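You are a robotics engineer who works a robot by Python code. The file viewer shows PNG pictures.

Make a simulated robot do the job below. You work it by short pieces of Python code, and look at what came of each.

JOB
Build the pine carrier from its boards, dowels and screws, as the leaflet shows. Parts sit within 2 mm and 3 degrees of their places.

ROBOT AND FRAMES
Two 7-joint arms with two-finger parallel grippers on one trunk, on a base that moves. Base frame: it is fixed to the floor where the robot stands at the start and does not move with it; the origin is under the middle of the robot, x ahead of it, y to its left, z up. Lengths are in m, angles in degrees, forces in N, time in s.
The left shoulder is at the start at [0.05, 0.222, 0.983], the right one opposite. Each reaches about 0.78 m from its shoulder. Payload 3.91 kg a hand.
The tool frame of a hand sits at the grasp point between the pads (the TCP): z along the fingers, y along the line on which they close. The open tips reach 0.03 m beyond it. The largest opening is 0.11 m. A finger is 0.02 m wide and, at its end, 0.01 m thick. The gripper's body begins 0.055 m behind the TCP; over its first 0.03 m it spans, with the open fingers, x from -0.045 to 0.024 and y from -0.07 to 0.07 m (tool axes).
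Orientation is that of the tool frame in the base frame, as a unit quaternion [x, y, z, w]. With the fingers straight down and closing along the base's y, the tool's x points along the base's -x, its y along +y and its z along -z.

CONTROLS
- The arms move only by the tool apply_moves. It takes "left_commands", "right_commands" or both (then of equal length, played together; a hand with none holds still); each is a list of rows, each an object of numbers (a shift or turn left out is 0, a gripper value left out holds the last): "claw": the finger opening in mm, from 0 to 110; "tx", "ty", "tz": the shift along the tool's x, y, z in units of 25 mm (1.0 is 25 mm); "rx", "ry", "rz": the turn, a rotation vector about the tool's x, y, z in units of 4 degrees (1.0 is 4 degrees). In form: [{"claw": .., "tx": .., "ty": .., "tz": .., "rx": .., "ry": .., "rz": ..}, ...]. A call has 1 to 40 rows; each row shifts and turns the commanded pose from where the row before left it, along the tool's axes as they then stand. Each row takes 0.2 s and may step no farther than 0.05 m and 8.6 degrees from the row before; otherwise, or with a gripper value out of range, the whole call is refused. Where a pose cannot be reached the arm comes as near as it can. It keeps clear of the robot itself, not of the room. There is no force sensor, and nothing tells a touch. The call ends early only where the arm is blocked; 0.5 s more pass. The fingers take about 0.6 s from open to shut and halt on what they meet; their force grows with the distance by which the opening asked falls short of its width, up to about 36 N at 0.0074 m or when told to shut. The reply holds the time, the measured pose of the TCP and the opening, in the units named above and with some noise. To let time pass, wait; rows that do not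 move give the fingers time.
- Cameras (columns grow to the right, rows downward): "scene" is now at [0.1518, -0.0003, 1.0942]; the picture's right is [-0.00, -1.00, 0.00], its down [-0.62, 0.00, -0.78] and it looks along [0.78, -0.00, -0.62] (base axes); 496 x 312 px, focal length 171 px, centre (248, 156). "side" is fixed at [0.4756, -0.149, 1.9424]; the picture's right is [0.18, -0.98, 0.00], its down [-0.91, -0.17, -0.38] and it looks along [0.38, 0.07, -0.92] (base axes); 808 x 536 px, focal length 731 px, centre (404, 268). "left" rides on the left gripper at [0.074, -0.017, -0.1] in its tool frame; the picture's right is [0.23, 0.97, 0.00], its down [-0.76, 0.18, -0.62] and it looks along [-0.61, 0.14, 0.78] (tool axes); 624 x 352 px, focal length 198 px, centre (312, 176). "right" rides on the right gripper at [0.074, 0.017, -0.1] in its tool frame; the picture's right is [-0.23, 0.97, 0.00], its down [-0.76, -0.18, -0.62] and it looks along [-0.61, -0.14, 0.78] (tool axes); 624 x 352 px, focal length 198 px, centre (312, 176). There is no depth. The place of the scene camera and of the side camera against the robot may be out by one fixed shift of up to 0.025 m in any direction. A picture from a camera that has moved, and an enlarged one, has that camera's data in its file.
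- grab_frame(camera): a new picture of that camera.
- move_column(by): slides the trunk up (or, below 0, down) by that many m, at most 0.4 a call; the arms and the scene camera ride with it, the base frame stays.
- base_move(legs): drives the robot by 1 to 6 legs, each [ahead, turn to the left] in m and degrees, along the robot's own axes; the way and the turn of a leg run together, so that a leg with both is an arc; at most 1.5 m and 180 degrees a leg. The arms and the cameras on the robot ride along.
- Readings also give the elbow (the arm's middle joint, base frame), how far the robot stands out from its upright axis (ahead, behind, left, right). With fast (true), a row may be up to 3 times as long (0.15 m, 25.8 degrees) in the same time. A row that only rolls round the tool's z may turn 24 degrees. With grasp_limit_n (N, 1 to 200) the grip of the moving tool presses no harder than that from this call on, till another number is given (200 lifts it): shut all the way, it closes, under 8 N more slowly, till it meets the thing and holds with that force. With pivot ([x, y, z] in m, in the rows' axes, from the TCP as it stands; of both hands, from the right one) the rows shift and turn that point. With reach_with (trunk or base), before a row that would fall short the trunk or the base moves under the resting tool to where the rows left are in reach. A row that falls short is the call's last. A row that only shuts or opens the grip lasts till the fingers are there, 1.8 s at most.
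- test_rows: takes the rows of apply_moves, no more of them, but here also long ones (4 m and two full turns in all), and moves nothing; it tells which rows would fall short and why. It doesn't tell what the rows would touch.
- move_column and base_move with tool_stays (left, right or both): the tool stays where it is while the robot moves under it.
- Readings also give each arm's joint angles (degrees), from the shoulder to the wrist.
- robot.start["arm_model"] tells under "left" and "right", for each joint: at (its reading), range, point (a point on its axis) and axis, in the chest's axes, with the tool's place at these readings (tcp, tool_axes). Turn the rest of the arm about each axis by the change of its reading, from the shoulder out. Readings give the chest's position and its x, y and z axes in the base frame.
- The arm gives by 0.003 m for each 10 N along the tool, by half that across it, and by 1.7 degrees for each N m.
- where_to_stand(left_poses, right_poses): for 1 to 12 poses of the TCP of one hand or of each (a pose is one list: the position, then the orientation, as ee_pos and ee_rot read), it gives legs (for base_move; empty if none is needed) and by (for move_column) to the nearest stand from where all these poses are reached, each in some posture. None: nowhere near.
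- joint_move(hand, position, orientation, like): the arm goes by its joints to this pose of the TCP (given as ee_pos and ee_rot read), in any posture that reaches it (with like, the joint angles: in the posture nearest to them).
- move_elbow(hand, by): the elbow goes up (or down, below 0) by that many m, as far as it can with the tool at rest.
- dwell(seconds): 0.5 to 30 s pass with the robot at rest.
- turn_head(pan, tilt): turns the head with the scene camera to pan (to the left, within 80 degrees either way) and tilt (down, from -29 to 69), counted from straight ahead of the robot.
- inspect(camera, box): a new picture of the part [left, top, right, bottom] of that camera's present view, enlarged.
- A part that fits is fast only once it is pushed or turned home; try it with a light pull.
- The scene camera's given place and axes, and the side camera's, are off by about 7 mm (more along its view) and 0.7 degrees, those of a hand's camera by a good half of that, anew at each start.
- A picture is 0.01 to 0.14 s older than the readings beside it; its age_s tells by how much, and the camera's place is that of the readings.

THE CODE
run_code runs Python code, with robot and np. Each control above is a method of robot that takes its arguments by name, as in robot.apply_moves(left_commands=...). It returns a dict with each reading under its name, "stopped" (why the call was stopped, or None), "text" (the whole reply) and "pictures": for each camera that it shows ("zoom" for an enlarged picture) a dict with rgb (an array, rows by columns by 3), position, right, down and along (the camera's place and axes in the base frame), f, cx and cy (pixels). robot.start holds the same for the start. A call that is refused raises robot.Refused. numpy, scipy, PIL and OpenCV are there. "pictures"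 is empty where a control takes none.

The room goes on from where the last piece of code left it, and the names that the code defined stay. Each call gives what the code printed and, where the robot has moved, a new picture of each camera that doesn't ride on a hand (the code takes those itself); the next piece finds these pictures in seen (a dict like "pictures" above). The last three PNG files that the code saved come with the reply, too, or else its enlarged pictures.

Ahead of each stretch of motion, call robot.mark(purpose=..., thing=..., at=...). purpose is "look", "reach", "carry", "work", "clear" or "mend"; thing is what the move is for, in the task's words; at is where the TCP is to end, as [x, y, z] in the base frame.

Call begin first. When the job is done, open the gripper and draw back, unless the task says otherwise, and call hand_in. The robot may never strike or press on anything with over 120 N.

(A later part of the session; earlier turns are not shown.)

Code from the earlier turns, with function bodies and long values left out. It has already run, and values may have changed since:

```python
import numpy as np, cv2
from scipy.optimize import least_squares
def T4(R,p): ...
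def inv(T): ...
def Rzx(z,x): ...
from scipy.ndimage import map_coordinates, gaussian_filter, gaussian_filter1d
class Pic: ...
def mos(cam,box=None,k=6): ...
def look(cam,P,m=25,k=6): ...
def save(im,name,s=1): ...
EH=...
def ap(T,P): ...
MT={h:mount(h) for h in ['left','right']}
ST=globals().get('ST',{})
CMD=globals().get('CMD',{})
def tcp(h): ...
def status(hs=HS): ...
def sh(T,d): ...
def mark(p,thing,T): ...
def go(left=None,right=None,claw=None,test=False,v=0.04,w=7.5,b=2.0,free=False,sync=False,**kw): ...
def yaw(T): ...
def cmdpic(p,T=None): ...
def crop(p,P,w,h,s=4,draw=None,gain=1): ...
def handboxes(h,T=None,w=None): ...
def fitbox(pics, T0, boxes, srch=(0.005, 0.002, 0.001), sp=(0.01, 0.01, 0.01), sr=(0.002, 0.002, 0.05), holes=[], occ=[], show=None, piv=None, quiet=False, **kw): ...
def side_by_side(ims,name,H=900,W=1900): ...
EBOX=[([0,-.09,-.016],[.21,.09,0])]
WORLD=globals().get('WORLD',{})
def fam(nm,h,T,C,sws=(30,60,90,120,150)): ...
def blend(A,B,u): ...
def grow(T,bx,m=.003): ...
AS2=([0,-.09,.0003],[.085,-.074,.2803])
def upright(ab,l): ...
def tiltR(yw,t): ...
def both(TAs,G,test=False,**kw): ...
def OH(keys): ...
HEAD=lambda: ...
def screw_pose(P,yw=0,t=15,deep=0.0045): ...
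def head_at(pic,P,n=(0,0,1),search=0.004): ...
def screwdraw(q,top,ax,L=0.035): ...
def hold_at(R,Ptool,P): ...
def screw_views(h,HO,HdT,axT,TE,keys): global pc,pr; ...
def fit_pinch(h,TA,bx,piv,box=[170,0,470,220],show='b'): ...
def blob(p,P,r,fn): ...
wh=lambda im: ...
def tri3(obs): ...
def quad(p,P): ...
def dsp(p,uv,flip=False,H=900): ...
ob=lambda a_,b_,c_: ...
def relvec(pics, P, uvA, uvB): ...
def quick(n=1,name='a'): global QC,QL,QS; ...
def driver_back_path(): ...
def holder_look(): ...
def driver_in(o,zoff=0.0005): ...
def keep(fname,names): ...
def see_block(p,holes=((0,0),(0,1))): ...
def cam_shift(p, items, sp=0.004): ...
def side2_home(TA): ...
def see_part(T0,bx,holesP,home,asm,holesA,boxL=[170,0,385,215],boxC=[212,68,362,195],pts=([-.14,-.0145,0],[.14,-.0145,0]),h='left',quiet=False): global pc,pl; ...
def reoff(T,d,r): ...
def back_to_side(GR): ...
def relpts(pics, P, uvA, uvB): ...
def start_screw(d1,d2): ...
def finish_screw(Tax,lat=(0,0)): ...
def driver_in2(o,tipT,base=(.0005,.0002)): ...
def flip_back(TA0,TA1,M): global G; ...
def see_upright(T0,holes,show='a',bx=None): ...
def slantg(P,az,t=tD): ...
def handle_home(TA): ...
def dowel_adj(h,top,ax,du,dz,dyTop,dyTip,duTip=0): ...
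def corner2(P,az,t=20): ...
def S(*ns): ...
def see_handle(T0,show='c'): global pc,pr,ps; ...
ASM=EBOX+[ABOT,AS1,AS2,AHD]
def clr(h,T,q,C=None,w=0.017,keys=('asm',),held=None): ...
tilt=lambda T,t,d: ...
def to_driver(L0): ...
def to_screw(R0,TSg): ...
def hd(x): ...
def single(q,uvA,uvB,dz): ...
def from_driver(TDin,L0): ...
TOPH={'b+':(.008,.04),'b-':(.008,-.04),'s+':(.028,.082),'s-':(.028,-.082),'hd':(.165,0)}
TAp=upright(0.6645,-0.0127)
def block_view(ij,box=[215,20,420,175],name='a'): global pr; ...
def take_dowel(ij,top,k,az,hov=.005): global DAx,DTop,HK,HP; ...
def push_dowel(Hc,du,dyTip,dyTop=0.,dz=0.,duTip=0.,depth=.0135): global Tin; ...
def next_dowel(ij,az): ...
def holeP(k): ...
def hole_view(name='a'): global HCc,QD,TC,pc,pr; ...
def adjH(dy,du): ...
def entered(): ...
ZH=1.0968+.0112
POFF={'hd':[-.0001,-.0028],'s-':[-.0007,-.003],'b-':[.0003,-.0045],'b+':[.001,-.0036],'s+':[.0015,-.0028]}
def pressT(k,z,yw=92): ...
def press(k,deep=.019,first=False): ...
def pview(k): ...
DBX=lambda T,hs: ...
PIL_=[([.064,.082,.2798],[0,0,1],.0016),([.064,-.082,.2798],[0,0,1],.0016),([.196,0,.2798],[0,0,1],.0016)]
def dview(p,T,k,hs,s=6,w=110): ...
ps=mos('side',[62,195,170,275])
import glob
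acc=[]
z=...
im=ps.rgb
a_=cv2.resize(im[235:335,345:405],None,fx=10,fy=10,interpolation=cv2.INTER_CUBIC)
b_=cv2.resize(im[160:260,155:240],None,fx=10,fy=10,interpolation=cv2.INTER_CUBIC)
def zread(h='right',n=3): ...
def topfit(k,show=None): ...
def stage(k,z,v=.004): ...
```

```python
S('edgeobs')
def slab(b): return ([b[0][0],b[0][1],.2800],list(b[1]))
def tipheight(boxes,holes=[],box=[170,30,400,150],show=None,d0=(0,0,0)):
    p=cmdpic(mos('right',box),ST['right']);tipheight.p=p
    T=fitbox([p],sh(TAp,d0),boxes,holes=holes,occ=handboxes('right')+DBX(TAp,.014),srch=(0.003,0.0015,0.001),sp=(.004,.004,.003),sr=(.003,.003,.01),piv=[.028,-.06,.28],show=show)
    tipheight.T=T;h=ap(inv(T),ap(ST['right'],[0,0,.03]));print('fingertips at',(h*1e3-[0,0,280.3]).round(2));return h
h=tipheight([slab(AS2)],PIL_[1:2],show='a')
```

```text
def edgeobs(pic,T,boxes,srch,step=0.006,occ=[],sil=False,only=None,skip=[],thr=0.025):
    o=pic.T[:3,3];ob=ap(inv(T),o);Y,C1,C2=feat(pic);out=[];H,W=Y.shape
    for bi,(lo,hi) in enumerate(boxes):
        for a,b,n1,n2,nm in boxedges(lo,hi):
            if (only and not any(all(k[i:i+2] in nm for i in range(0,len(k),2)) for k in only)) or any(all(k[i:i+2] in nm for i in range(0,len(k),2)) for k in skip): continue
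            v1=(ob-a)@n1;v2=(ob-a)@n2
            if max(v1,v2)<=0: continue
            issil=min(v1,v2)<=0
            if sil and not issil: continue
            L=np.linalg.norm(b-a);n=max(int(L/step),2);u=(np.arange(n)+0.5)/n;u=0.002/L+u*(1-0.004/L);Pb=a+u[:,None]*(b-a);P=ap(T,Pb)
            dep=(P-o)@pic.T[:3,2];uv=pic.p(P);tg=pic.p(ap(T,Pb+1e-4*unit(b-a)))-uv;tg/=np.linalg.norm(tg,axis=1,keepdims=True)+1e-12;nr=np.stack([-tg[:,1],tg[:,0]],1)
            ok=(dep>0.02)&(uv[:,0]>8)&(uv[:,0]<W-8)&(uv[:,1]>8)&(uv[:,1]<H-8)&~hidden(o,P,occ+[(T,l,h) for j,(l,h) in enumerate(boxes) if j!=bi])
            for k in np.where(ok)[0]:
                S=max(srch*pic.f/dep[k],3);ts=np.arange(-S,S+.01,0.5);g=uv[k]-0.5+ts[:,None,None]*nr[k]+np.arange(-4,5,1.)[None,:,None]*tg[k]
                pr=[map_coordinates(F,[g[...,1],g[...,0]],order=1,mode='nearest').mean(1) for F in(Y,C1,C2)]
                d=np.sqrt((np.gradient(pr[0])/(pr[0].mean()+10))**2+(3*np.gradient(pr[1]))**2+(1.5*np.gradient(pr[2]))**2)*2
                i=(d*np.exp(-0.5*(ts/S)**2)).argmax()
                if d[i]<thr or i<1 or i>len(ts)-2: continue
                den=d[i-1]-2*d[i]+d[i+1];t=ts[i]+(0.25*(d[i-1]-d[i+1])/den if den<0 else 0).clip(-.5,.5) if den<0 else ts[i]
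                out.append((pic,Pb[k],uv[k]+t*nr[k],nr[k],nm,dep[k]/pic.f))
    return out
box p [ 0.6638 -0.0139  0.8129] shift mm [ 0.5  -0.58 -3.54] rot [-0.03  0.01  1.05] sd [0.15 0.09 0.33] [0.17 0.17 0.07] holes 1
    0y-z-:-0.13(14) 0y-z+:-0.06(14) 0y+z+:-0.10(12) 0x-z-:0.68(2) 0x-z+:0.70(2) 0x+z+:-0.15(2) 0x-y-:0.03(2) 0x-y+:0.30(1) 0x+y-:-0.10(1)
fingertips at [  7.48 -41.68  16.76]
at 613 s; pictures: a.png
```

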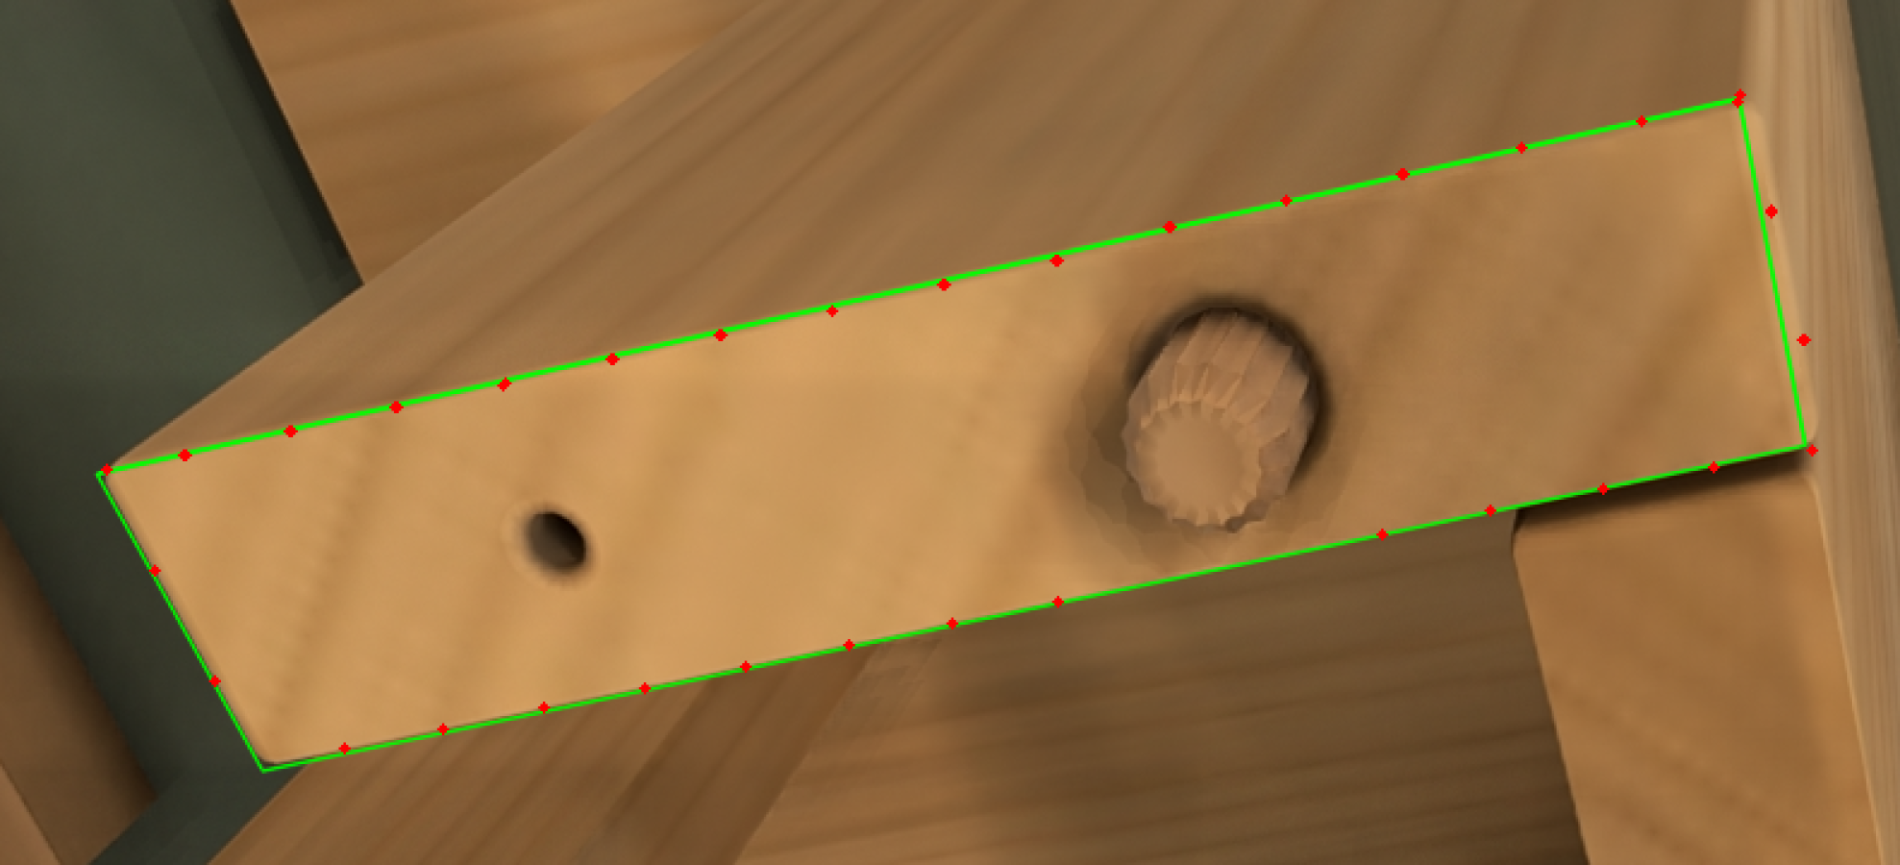

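```python
def proud(): return (ST['right'][2,3]-.03-1.0968)*1e3
stage('b-',-.0125)
if proud()>9.9: stage('b-',-.0125-min((proud()-9.4)*1.6e-3,.004))
```

```text
b- cmd -1.3 proud by cam pose 11.1 by ee 11.4 left dz 0.9
b- cmd -4.3 proud by cam pose 9.8 by ee 11.2 left dz 0.9
at 615 s; pictures: scene, side
```

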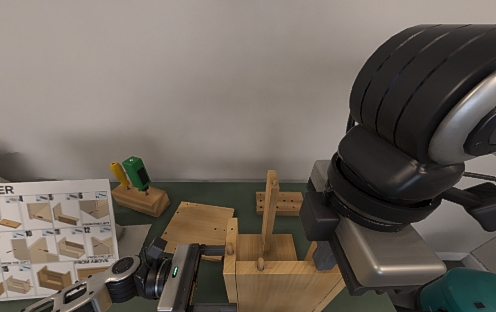

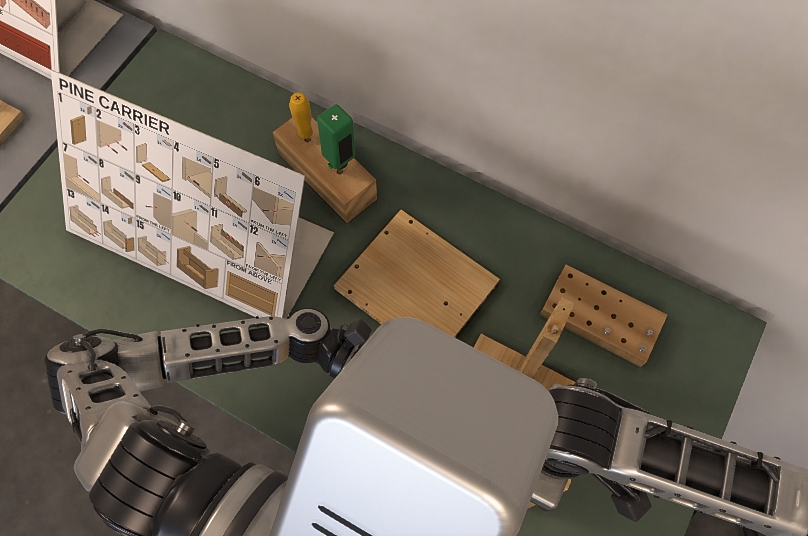

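```python
p_prev=tipheight.p
h=tipheight([slab(AS2)],PIL_[1:2],d0=(0,0,-.002));p_now=tipheight.p
def planepose(pa,pb,Ta):
    # pose of the assembly in picture b's frame from a's, by matching the top faces
    pts=np.array([[x,y,.2803] for x in np.arange(.002,.0841,.0005) for y in np.arange(-.0915,-.0725,.0005) if np.hypot(x-.029,y+.081)>.009]+[[x,y,.2803] for x in np.arange(.002,.0175,.0005) for y in np.arange(-.0725,-.056,.0005)])
    ga,gb=[gaussian_filter(np.log(p.rgb[...,0].astype(np.float32)+10),1.2) for p in(pa,pb)];ga-=gaussian_filter(ga,12);gb-=gaussian_filter(gb,12)
    sm=lambda g,uv:map_coordinates(g,[uv[:,1]-.5,uv[:,0]-.5],order=1);va=sm(ga,pa.p(ap(Ta,pts)));c=np.array([.008,-.04,.2803])
    def mk(x): return Ta@T4(np.eye(3),c)@T4(cv2.Rodrigues(x[3:])[0],x[:3])@T4(np.eye(3),-c)
    x0=np.r_[ap(inv(Ta),ap(tipheight.T,c))-c,0,0,0]
    s=least_squares(lambda x:np.r_[(sm(gb,pb.p(ap(mk(x),pts)))-va)/.02,x[3:5]/.0005],x0,x_scale=1e-3,loss='soft_l1');return mk(s.x)
Tprev=fitbox([p_prev],sh(TAp,(0,0,-.003)),[slab(AS2)],holes=PIL_[1:2],occ=DBX(TAp,.014),srch=(0.003,0.0015,0.001),sp=(.004,.004,.003),sr=(.003,.003,.01),piv=[.028,-.06,.28],quiet=True)
Tn_=planepose(p_prev,p_now,Tprev)
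tipc=lambda p,T:(ap(inv(T),ap(p.T0@inv(MT['right']),[0,0,.03]))*1e3-[0,0,280.3]).round(2)
print(tipc(p_prev,Tprev),tipc(p_now,Tn_))
```

```text
box p [ 0.6651 -0.0135  0.8135] shift mm [ 1.84 -0.14 -0.96] rot [-0.03  0.01  1.1 ] sd [0.17 0.1  0.35] [0.17 0.17 0.08] holes 1
    0y-z-:-0.14(14) 0y-z+:-0.08(14) 0y+z+:-0.10(11) 0x-z-:0.72(2) 0x-z+:0.74(2) 0x+z+:-0.12(2) 0x-y-:0.13(2) 0x-y+:0.81(2) 0x+y-:-0.08(1)
fingertips at [  8.47 -40.11  13.45]
[  7.46 -41.69  16.8 ] [  9.39 -39.99  12.72]
at 615 s; pictures: 3137_zoom.png, 3138_zoom.png, 3139_zoom.png
```

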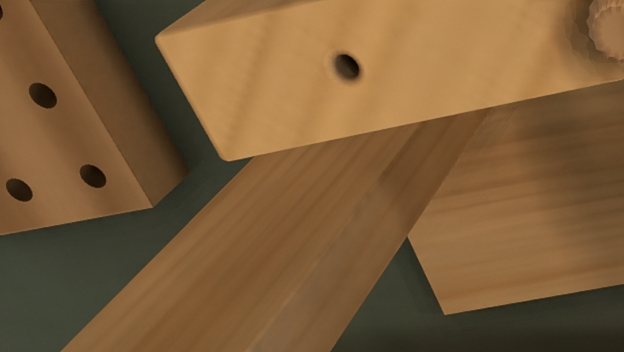

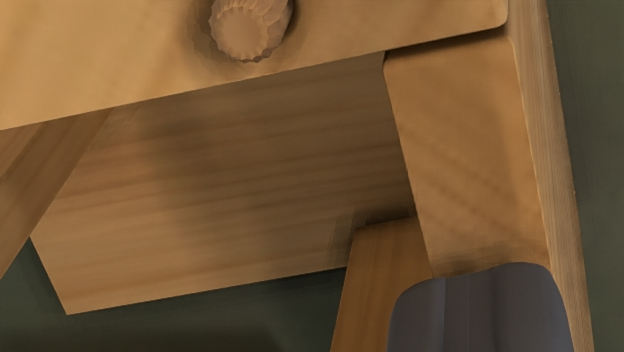

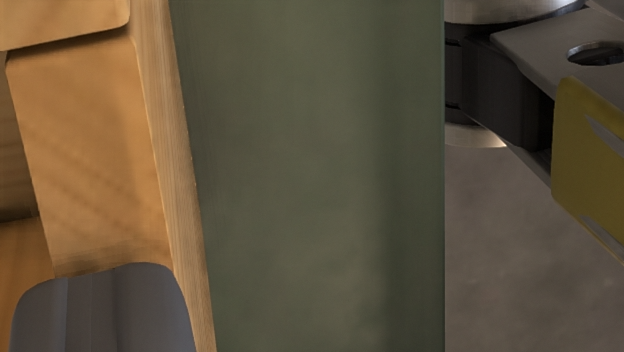

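```python
def over(k,z=.02):
    mark('reach','dowel',pressT(k,z));return [(T4(CMD['right'][:3,:3],CMD['right'][:3,3]*[1,1,0]+[0,0,ZH+.03+.008]),.011),(T4(CMD['right'][:3,:3],CMD['right'][:3,3]*[1,1,0]+[0,0,ZH+.03+.024]),.012),(pressT(k,.025),.03),(pressT(k,z),.008)]
def press2(k,z):
    wp=over(k,.013)+[(pressT(k,z),.005)];mark('work','dowel',pressT(k,0));go(right=wp,b=1.4);print(k,'cmd %.1f'%((z+.0112)*1e3),'proud %.1f (%.1f)'%(proud(),(ST['right_cam'][2,3]-1.1268)*1e3));status(['right'])
POFF['b+']=[.0005,-.0036]
press2('b+',-.014)
pr=cmdpic(mos('right',[220,30,400,160]),ST['right']);pc=mos('scene',[215,160,370,290]);side_by_side([pr,pc],'a',H=800)
```

```text
b+ cmd -2.8 proud 11.0 (10.5)
right p=[0.6722 0.0254 1.1378] z=[ 0.012  0.008 -1.   ] x=[ 0.036 -0.999 -0.007] w=0.2 q=[102  17 -80 124 106 -94  16] | meas-cmd mm [-0.83  1.68 13.83] deg [ 0.45 -0.71  0.06] elb [ 0.741 -0.257  1.299]
t 617.9 chest [0.408 0.037 1.236] yaw -0.1
at 618 s; pictures: scene, side, a.png
```

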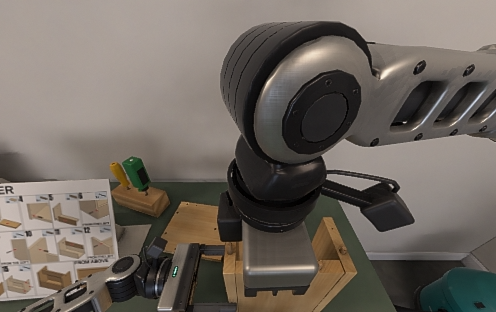

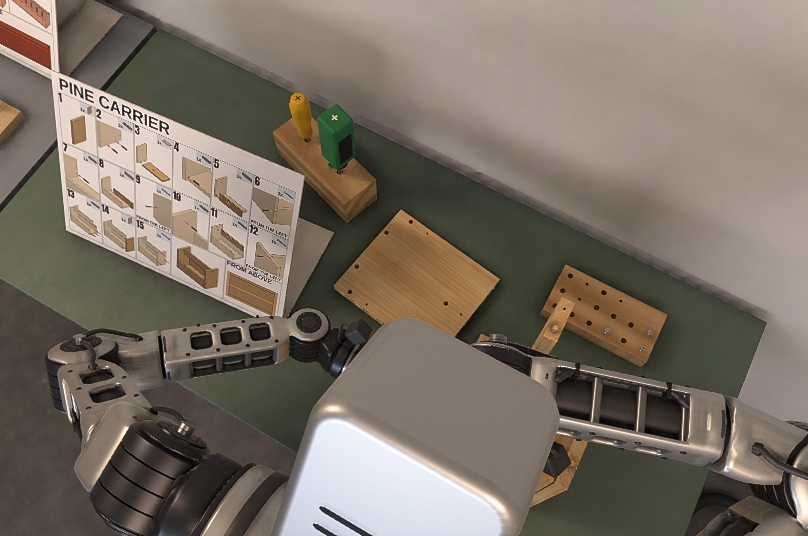

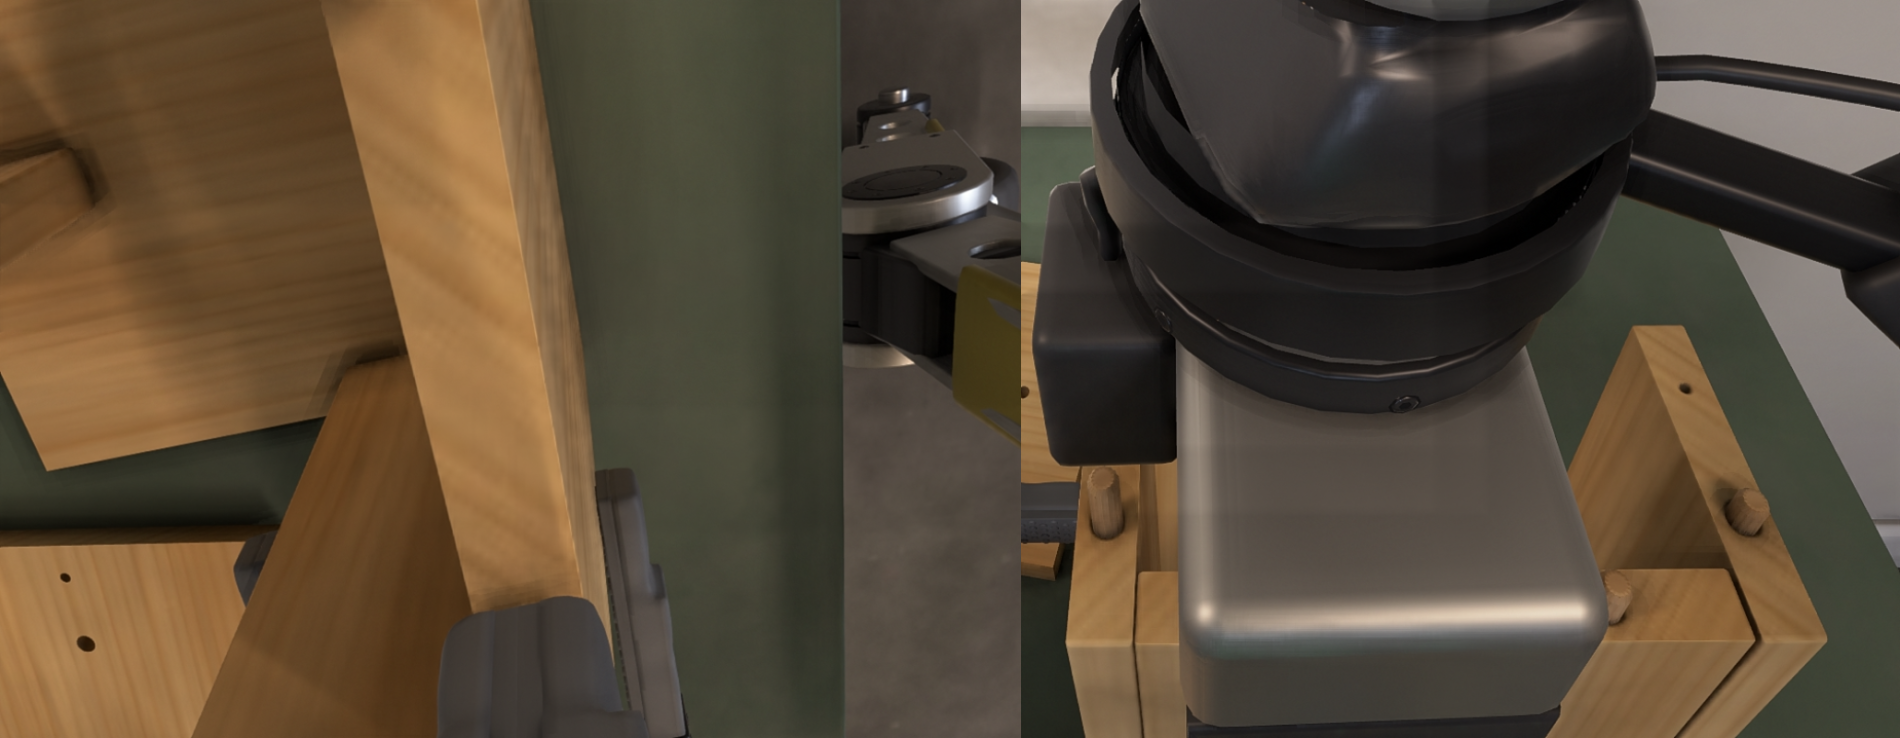

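```python
def dzoom(p,k,s=10,w=90,T=None):
    T=TAp if T is None else T;P=ap(T,[*TOPH[k],.2803]);q=crop(p,P+[0,0,.005],w,w,s,gain=1.25);return q,P
qs=[dzoom(pc,k) for k in('s-','b-')]
for q,P in qs: print(q.p(P).round(),'per mm up',(q.p(P+[0,0,.010])-q.p(P))/10,'a',q.p(P+[.001,0,0])-q.p(P),'l',q.p(P+[0,.001,0])-q.p(P))
side_by_side([q for q,P in qs],'a',H=900)
```

```text
[389. 556.] per mm up [ 13.9279 -19.9853] a [-18.2415 -42.3691] l [-40.8428  -0.0309]
[396. 554.] per mm up [ 11.1717 -19.0497] a [-14.5581 -48.4055] l [-43.693  -0.021]
at 618 s; pictures: a.png
```

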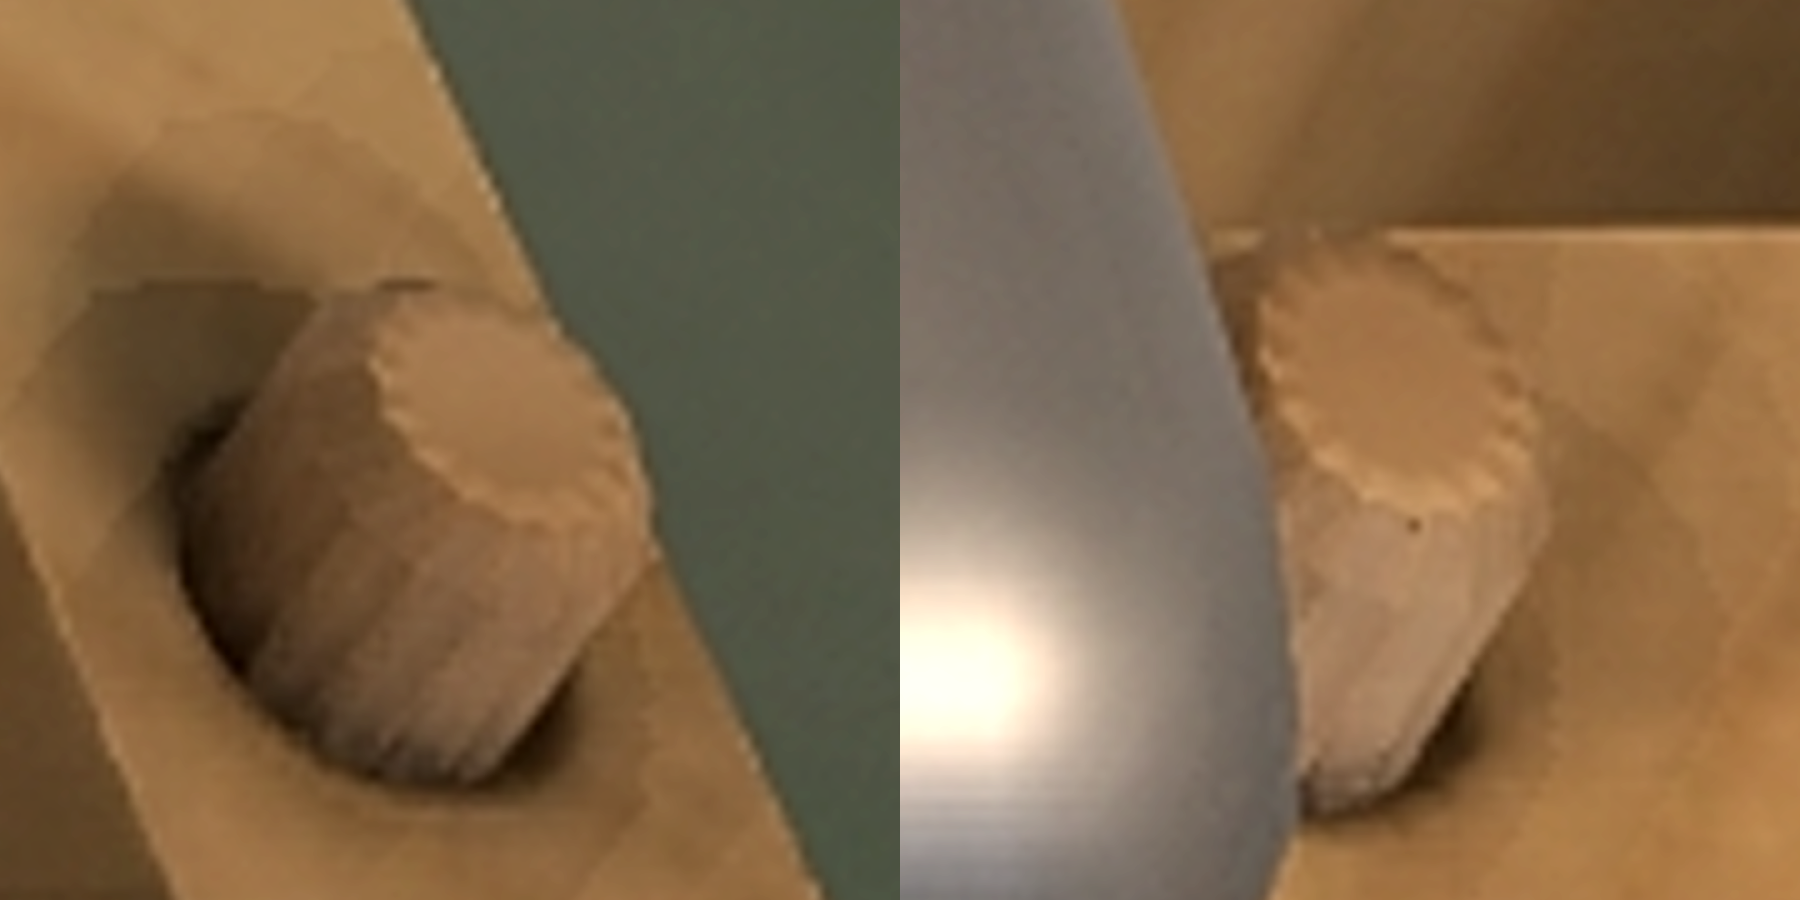

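```python
stage('b+',-.0185)
if proud()>9.3: stage('b+',-.0185-min((proud()-8.7)*1.8e-3,.003))
POFF['s+']=[.001,-.003]
press2('s+',-.014)
pc=mos('scene',[215,220,370,290]);save(pc,'a',1.6)
```

```text
b+ cmd -7.3 proud by cam pose 8.1 by ee 8.7 left dz 1.3
s+ cmd -2.8 proud 11.6 (11.4)
right p=[0.6927 0.0677 1.1384] z=[ 0.012  0.01  -1.   ] x=[ 0.035 -0.999 -0.01 ] w=0.2 q=[102  10 -82 113 105 -94  13] | meas-cmd mm [-0.78  1.43 14.41] deg [ 0.59 -0.7   0.  ] elb [ 0.747 -0.216  1.303]
t 621.6 chest [0.407 0.038 1.235] yaw -0.1
at 622 s; pictures: scene, side, a.png
```

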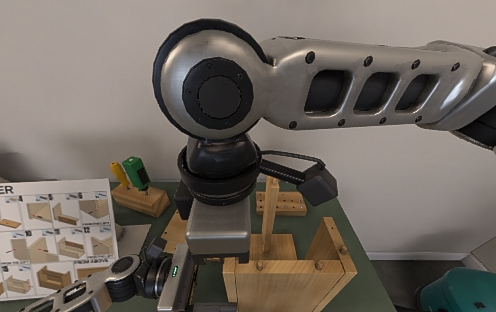

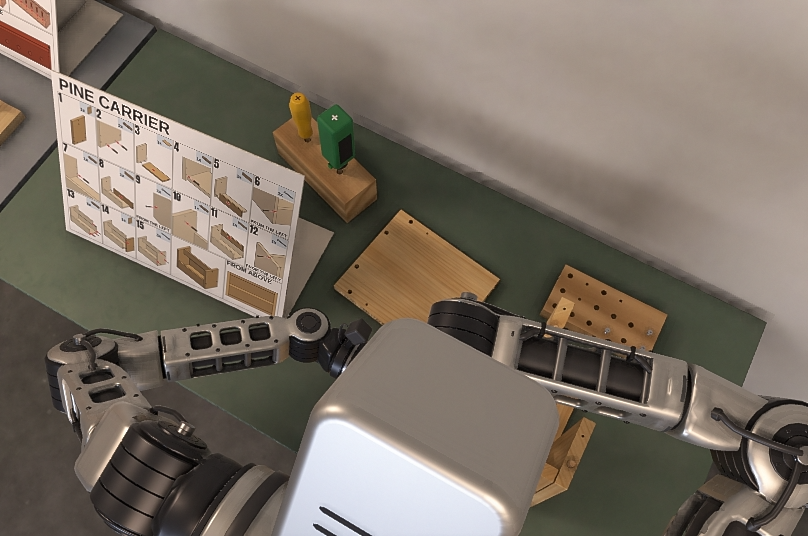

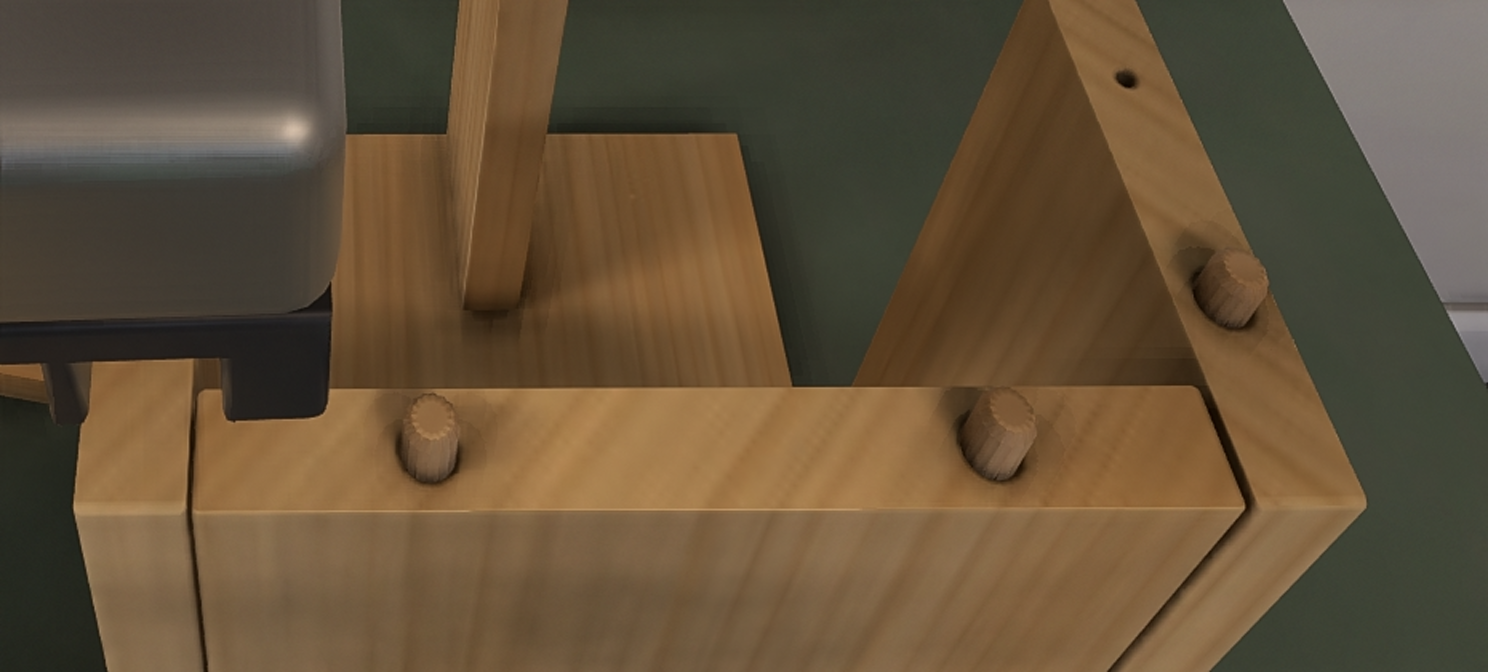

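```python
qs=[dzoom(pc,k) for k in('b+','b-','s-')]
for q,P in qs: print(q.p(P).round(),'per mm up',(q.p(P+[0,0,.010])-q.p(P))/10,'a',q.p(P+[.001,0,0])-q.p(P),'l',q.p(P+[0,.001,0])-q.p(P))
side_by_side([q for q,P in qs[:2]],'a',H=900)
stage('s+',-.019)
```

```text
[441. 548.] per mm up [  2.1066 -19.1456] a [ -2.5937 -48.4814] l [-43.8585  -0.0209]
[396. 549.] per mm up [ 11.2201 -19.1199] a [-14.6183 -48.4345] l [-43.763   -0.0209]
[390. 551.] per mm up [ 13.9807 -20.053 ] a [-18.3079 -42.385 ] l [-40.9029  -0.0311]
s+ cmd -7.8 proud by cam pose 9.8 by ee 9.5 left dz 0.8
at 622 s; pictures: scene, side, a.png
```

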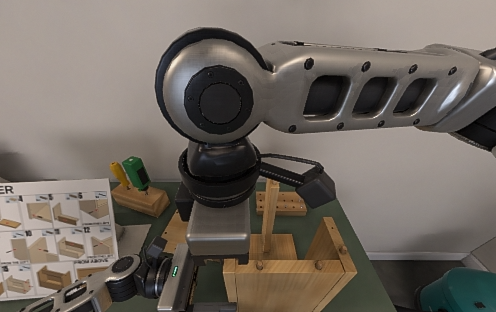

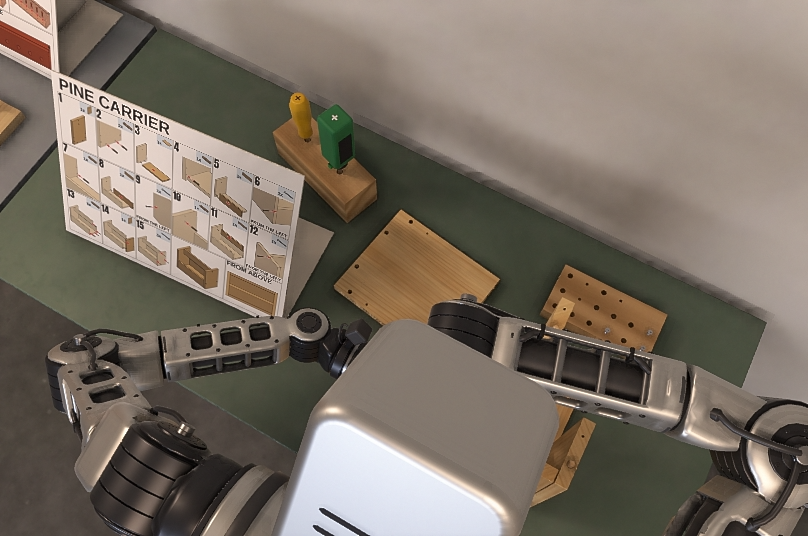

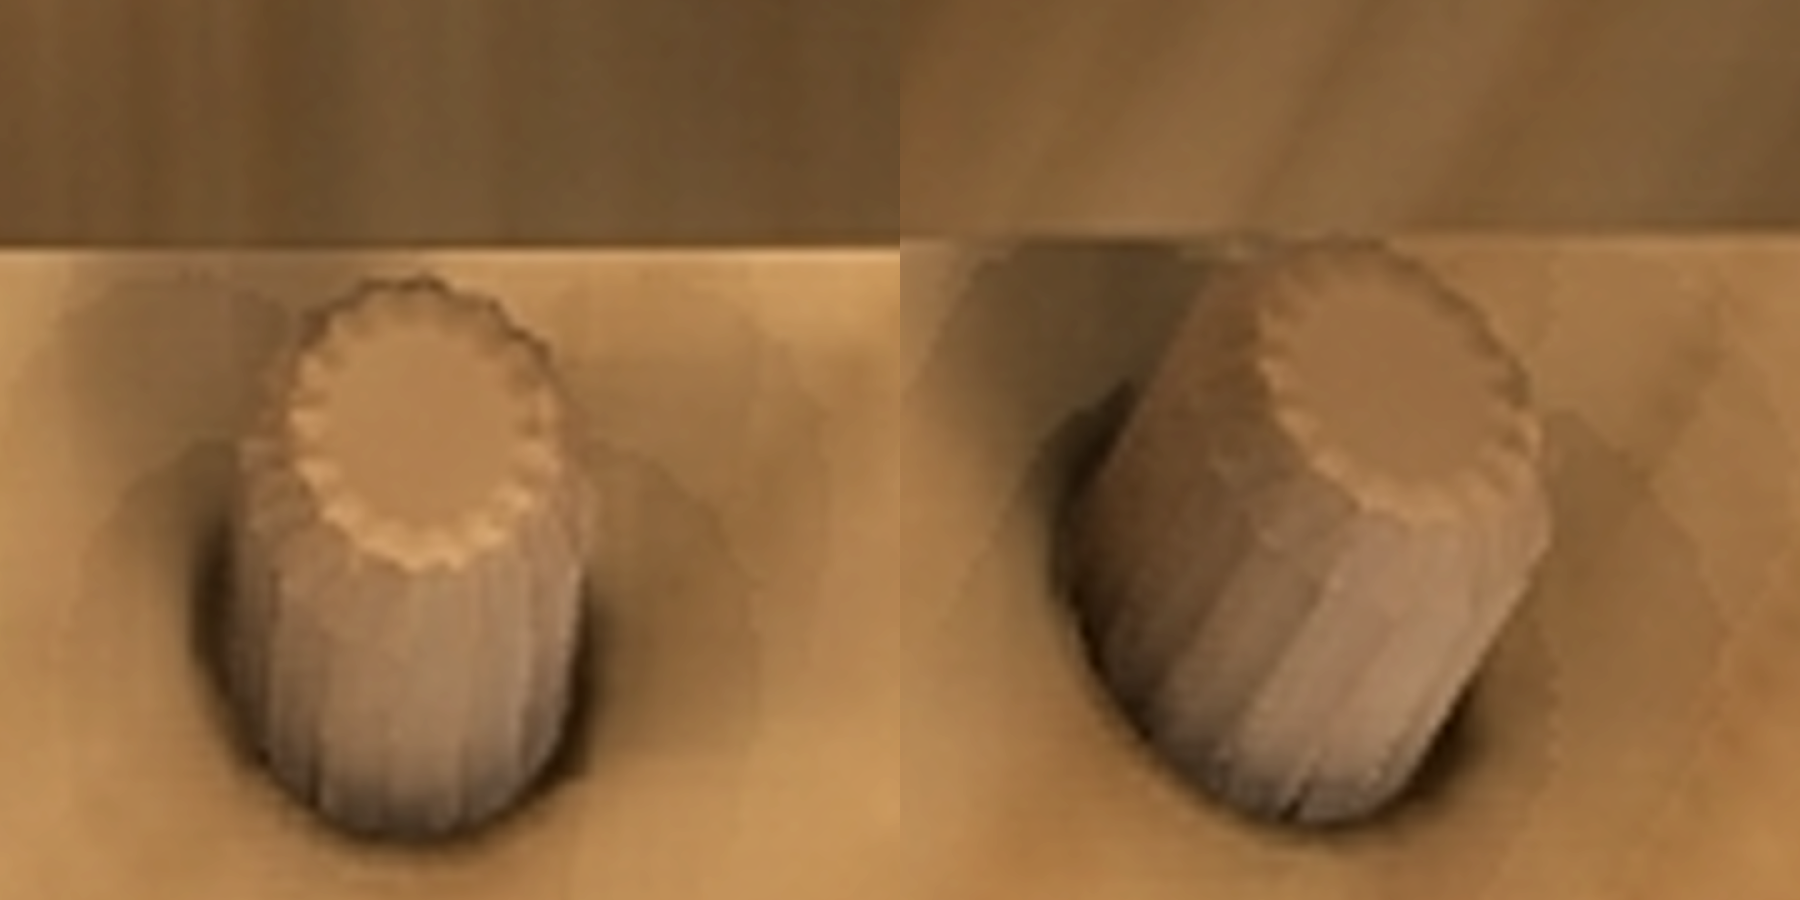

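```python
stage('s+',-.0212)
press2('b-',-.0193)
press2('hd',-.024)
pc=mos('scene',[215,220,370,290]);qs=[dzoom(pc,k,s=7) for k in('s+','b-','s-')]
for q,P in qs: print(q.p(P).round(),'per mm up',(q.p(P+[0,0,.010])-q.p(P))/10,'a',q.p(P+[.001,0,0])-q.p(P),'l',q.p(P+[0,.001,0])-q.p(P))
side_by_side([q for q,P in qs],'a',H=630)
```

```text
s+ cmd -10.0 proud by cam pose 7.8 by ee 7.9 left dz 0.7
b- cmd -8.1 proud 8.6 (8.1)
right p=[ 0.6728 -0.0547  1.1354] z=[ 0.015  0.008 -1.   ] x=[ 0.035 -0.999 -0.007] w=0.2 q=[100  35 -78 134 108 -96   9] | meas-cmd mm [-0.04  2.52 16.66] deg [ 0.46 -0.85  0.03] elb [ 0.708 -0.342  1.284]
t 626.9 chest [0.407 0.038 1.236] yaw -0.1
hd cmd -12.8 proud 8.2 (7.9)
right p=[ 0.8285 -0.0134  1.135 ] z=[ 0.022  0.008 -1.   ] x=[ 0.033 -0.999 -0.008] w=0.2 q=[ 97  23 -82  98  97 -99 -17] | meas-cmd mm [-0.7   1.08 21.04] deg [ 0.48 -1.28 -0.09] elb [ 0.737 -0.284  1.272]
t 631.2 chest [0.407 0.038 1.235] yaw -0.1
[324. 387.] per mm up [ -1.6221 -14.089 ] a [  2.2732 -29.5229] l [-28.6283  -0.0225]
[278. 385.] per mm up [  7.772  -13.4154] a [-10.1494 -33.6632] l [-30.4941  -0.0153]
[270. 390.] per mm up [  9.6879 -14.0497] a [-12.7167 -29.4726] l [-28.5077  -0.0224]
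at 631 s; pictures: scene, side, a.png
```

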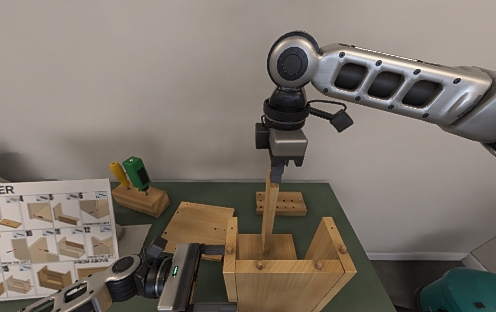

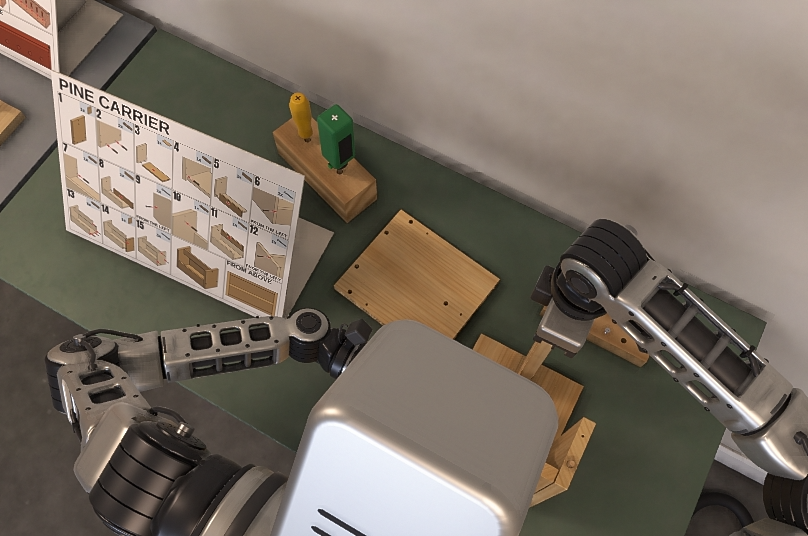

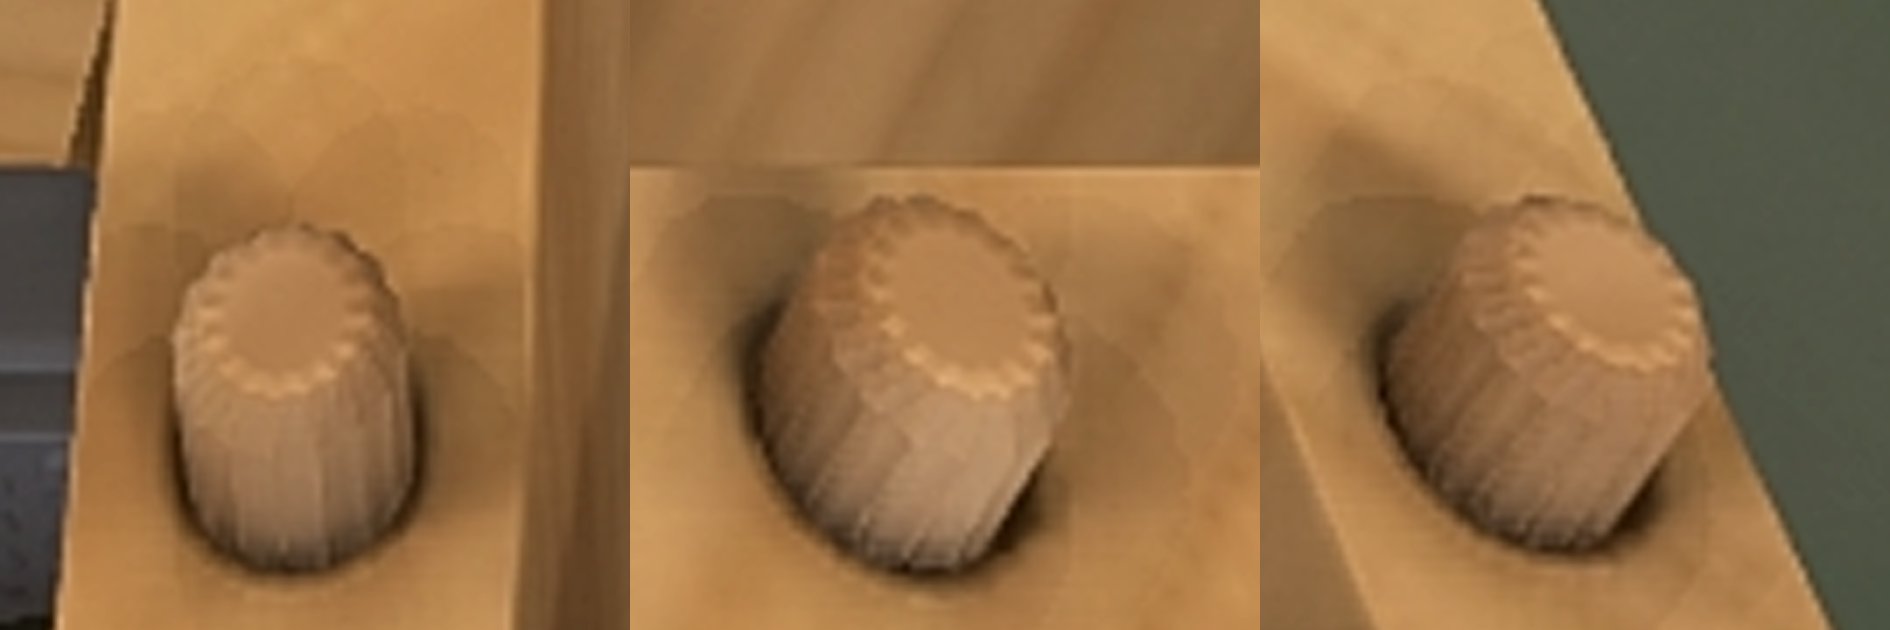

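```python
WORLD['dowels']=(TAp,[([TOPH[k][0]-.004,TOPH[k][1]-.004,.28],[TOPH[k][0]+.004,TOPH[k][1]+.004,.291]) for k in TOPH])
TB=WORLD['B'][0];BH=[([v[0],v[1],-.0005],[0,0,1],v[2]+.0002) for v in EH.values()]
ps=look('side',ap(TB,np.array([[0,.09,0],[0,-.09,0],[.21,.09,0],[.21,-.09,0]])),m=10);pc=look('scene',ap(TB,np.array([[0,.09,0],[0,-.09,0],[.21,.09,0],[.21,-.09,0]])),m=8)
TBn=fitbox([ps,pc],TB,EBOX,holes=BH,occ=handboxes('left')+grow(TAp,ASM)+HEAD(),srch=(0.004,0.002,0.001),sp=(.004,.004,.001),sr=(.002,.002,.02),piv=[.105,0,0],show='a');print(yaw(TBn))
C=ST['C']
fam('slide start','left',T4(tiltR(-9,15),[.995,.197,.835]),C,sws=(60,90,120,150))
fam('slide end','left',T4(tiltR(0,15),[.695,.235,.835]),C,sws=(30,60,90,120))
for th in(0,20):
    z=[np.cos(np.radians(th)),-np.sin(np.radians(th)),0]
    fam('pinch cam out th%d'%th,'left',T4(Rzx(z,[0,1,0]),[.531,.24,.809]),C,sws=(30,60,90,120,150))
fam('final cam near','left',T4(Rzx([0,-1,0],[-1,0,0]),[.775,.058,1.115]),C,sws=(60,90,120,150,180))
```

```text
box p [0.9181 0.3154 0.8191] shift mm [-1.34 -0.89  2.16] rot [ 0.05 -0.01 -0.03] sd [0.11 0.06 0.32] [0.07 0.06 0.02] holes 8
    0y-z-:0.14(12) 0y-z+:0.10(13) 0y+z+:-0.07(35) 0x-z+:-0.08(30) 0x+z-:0.05(22) 0x+z+:0.09(22) 0x-y-:0.06(2) 0x+y+:-0.09(2)
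-99.1344002460209
slide start
  sw 60 [  81   17 -124   55   95  -42   34] [  81   17 -124   55  -85   42 -146]
  sw 90 [ 67  21 -93  55  70 -56  32] [  67   21  -93   55 -110   56 -148]
  sw 120 [ 53  18 -61  55  47 -68  23] [  53   18  -61   55 -133   68 -157]
  sw 150 [ 43   9 -32  55  24 -76  11] [  43    9  -32   55 -156   76 -169]
slide end
  sw 30 
  sw 60 [  86   43 -142  129   28  -58  113] [  86   43 -142  129 -152   58  -67]
  sw 90 [  50   57 -101  129   28  -71   87] [  50   57 -101  129 -152   71  -93]
  sw 120 [  6  50 -50 129  22 -82  61] [   6   50  -50  129 -158   82 -119]
pinch cam out th0
  sw 30 
  sw 60 
  sw 90 
  sw 120 
  sw 150 
pinch cam out th20
  sw 30 [-58  -1  10  90 -29  64 -68]
  sw 60 [-50 -21  33  90 -56  78 -51]
  sw 90 
  sw 120 
  sw 150 
final cam near
  sw 60 [ 106   45 -136  117 -128  -40  -64] [ 106   45 -136  117   52   40  116]
  sw 90 [ 70  55 -91 117   2  28 158]
  sw 120 [ 33  46 -46 117 130 -39  21] [  33   46  -46  117  -50   39 -159]
  sw 150 [ 17  24 -20 117 105 -63  36] [  17   24  -20  117  -75   63 -144]
  sw 180 [ 12   0  -2 117  89 -88  39] [  12    0   -2  117  -91   88 -141]
at 631 s; pictures: a.png
```

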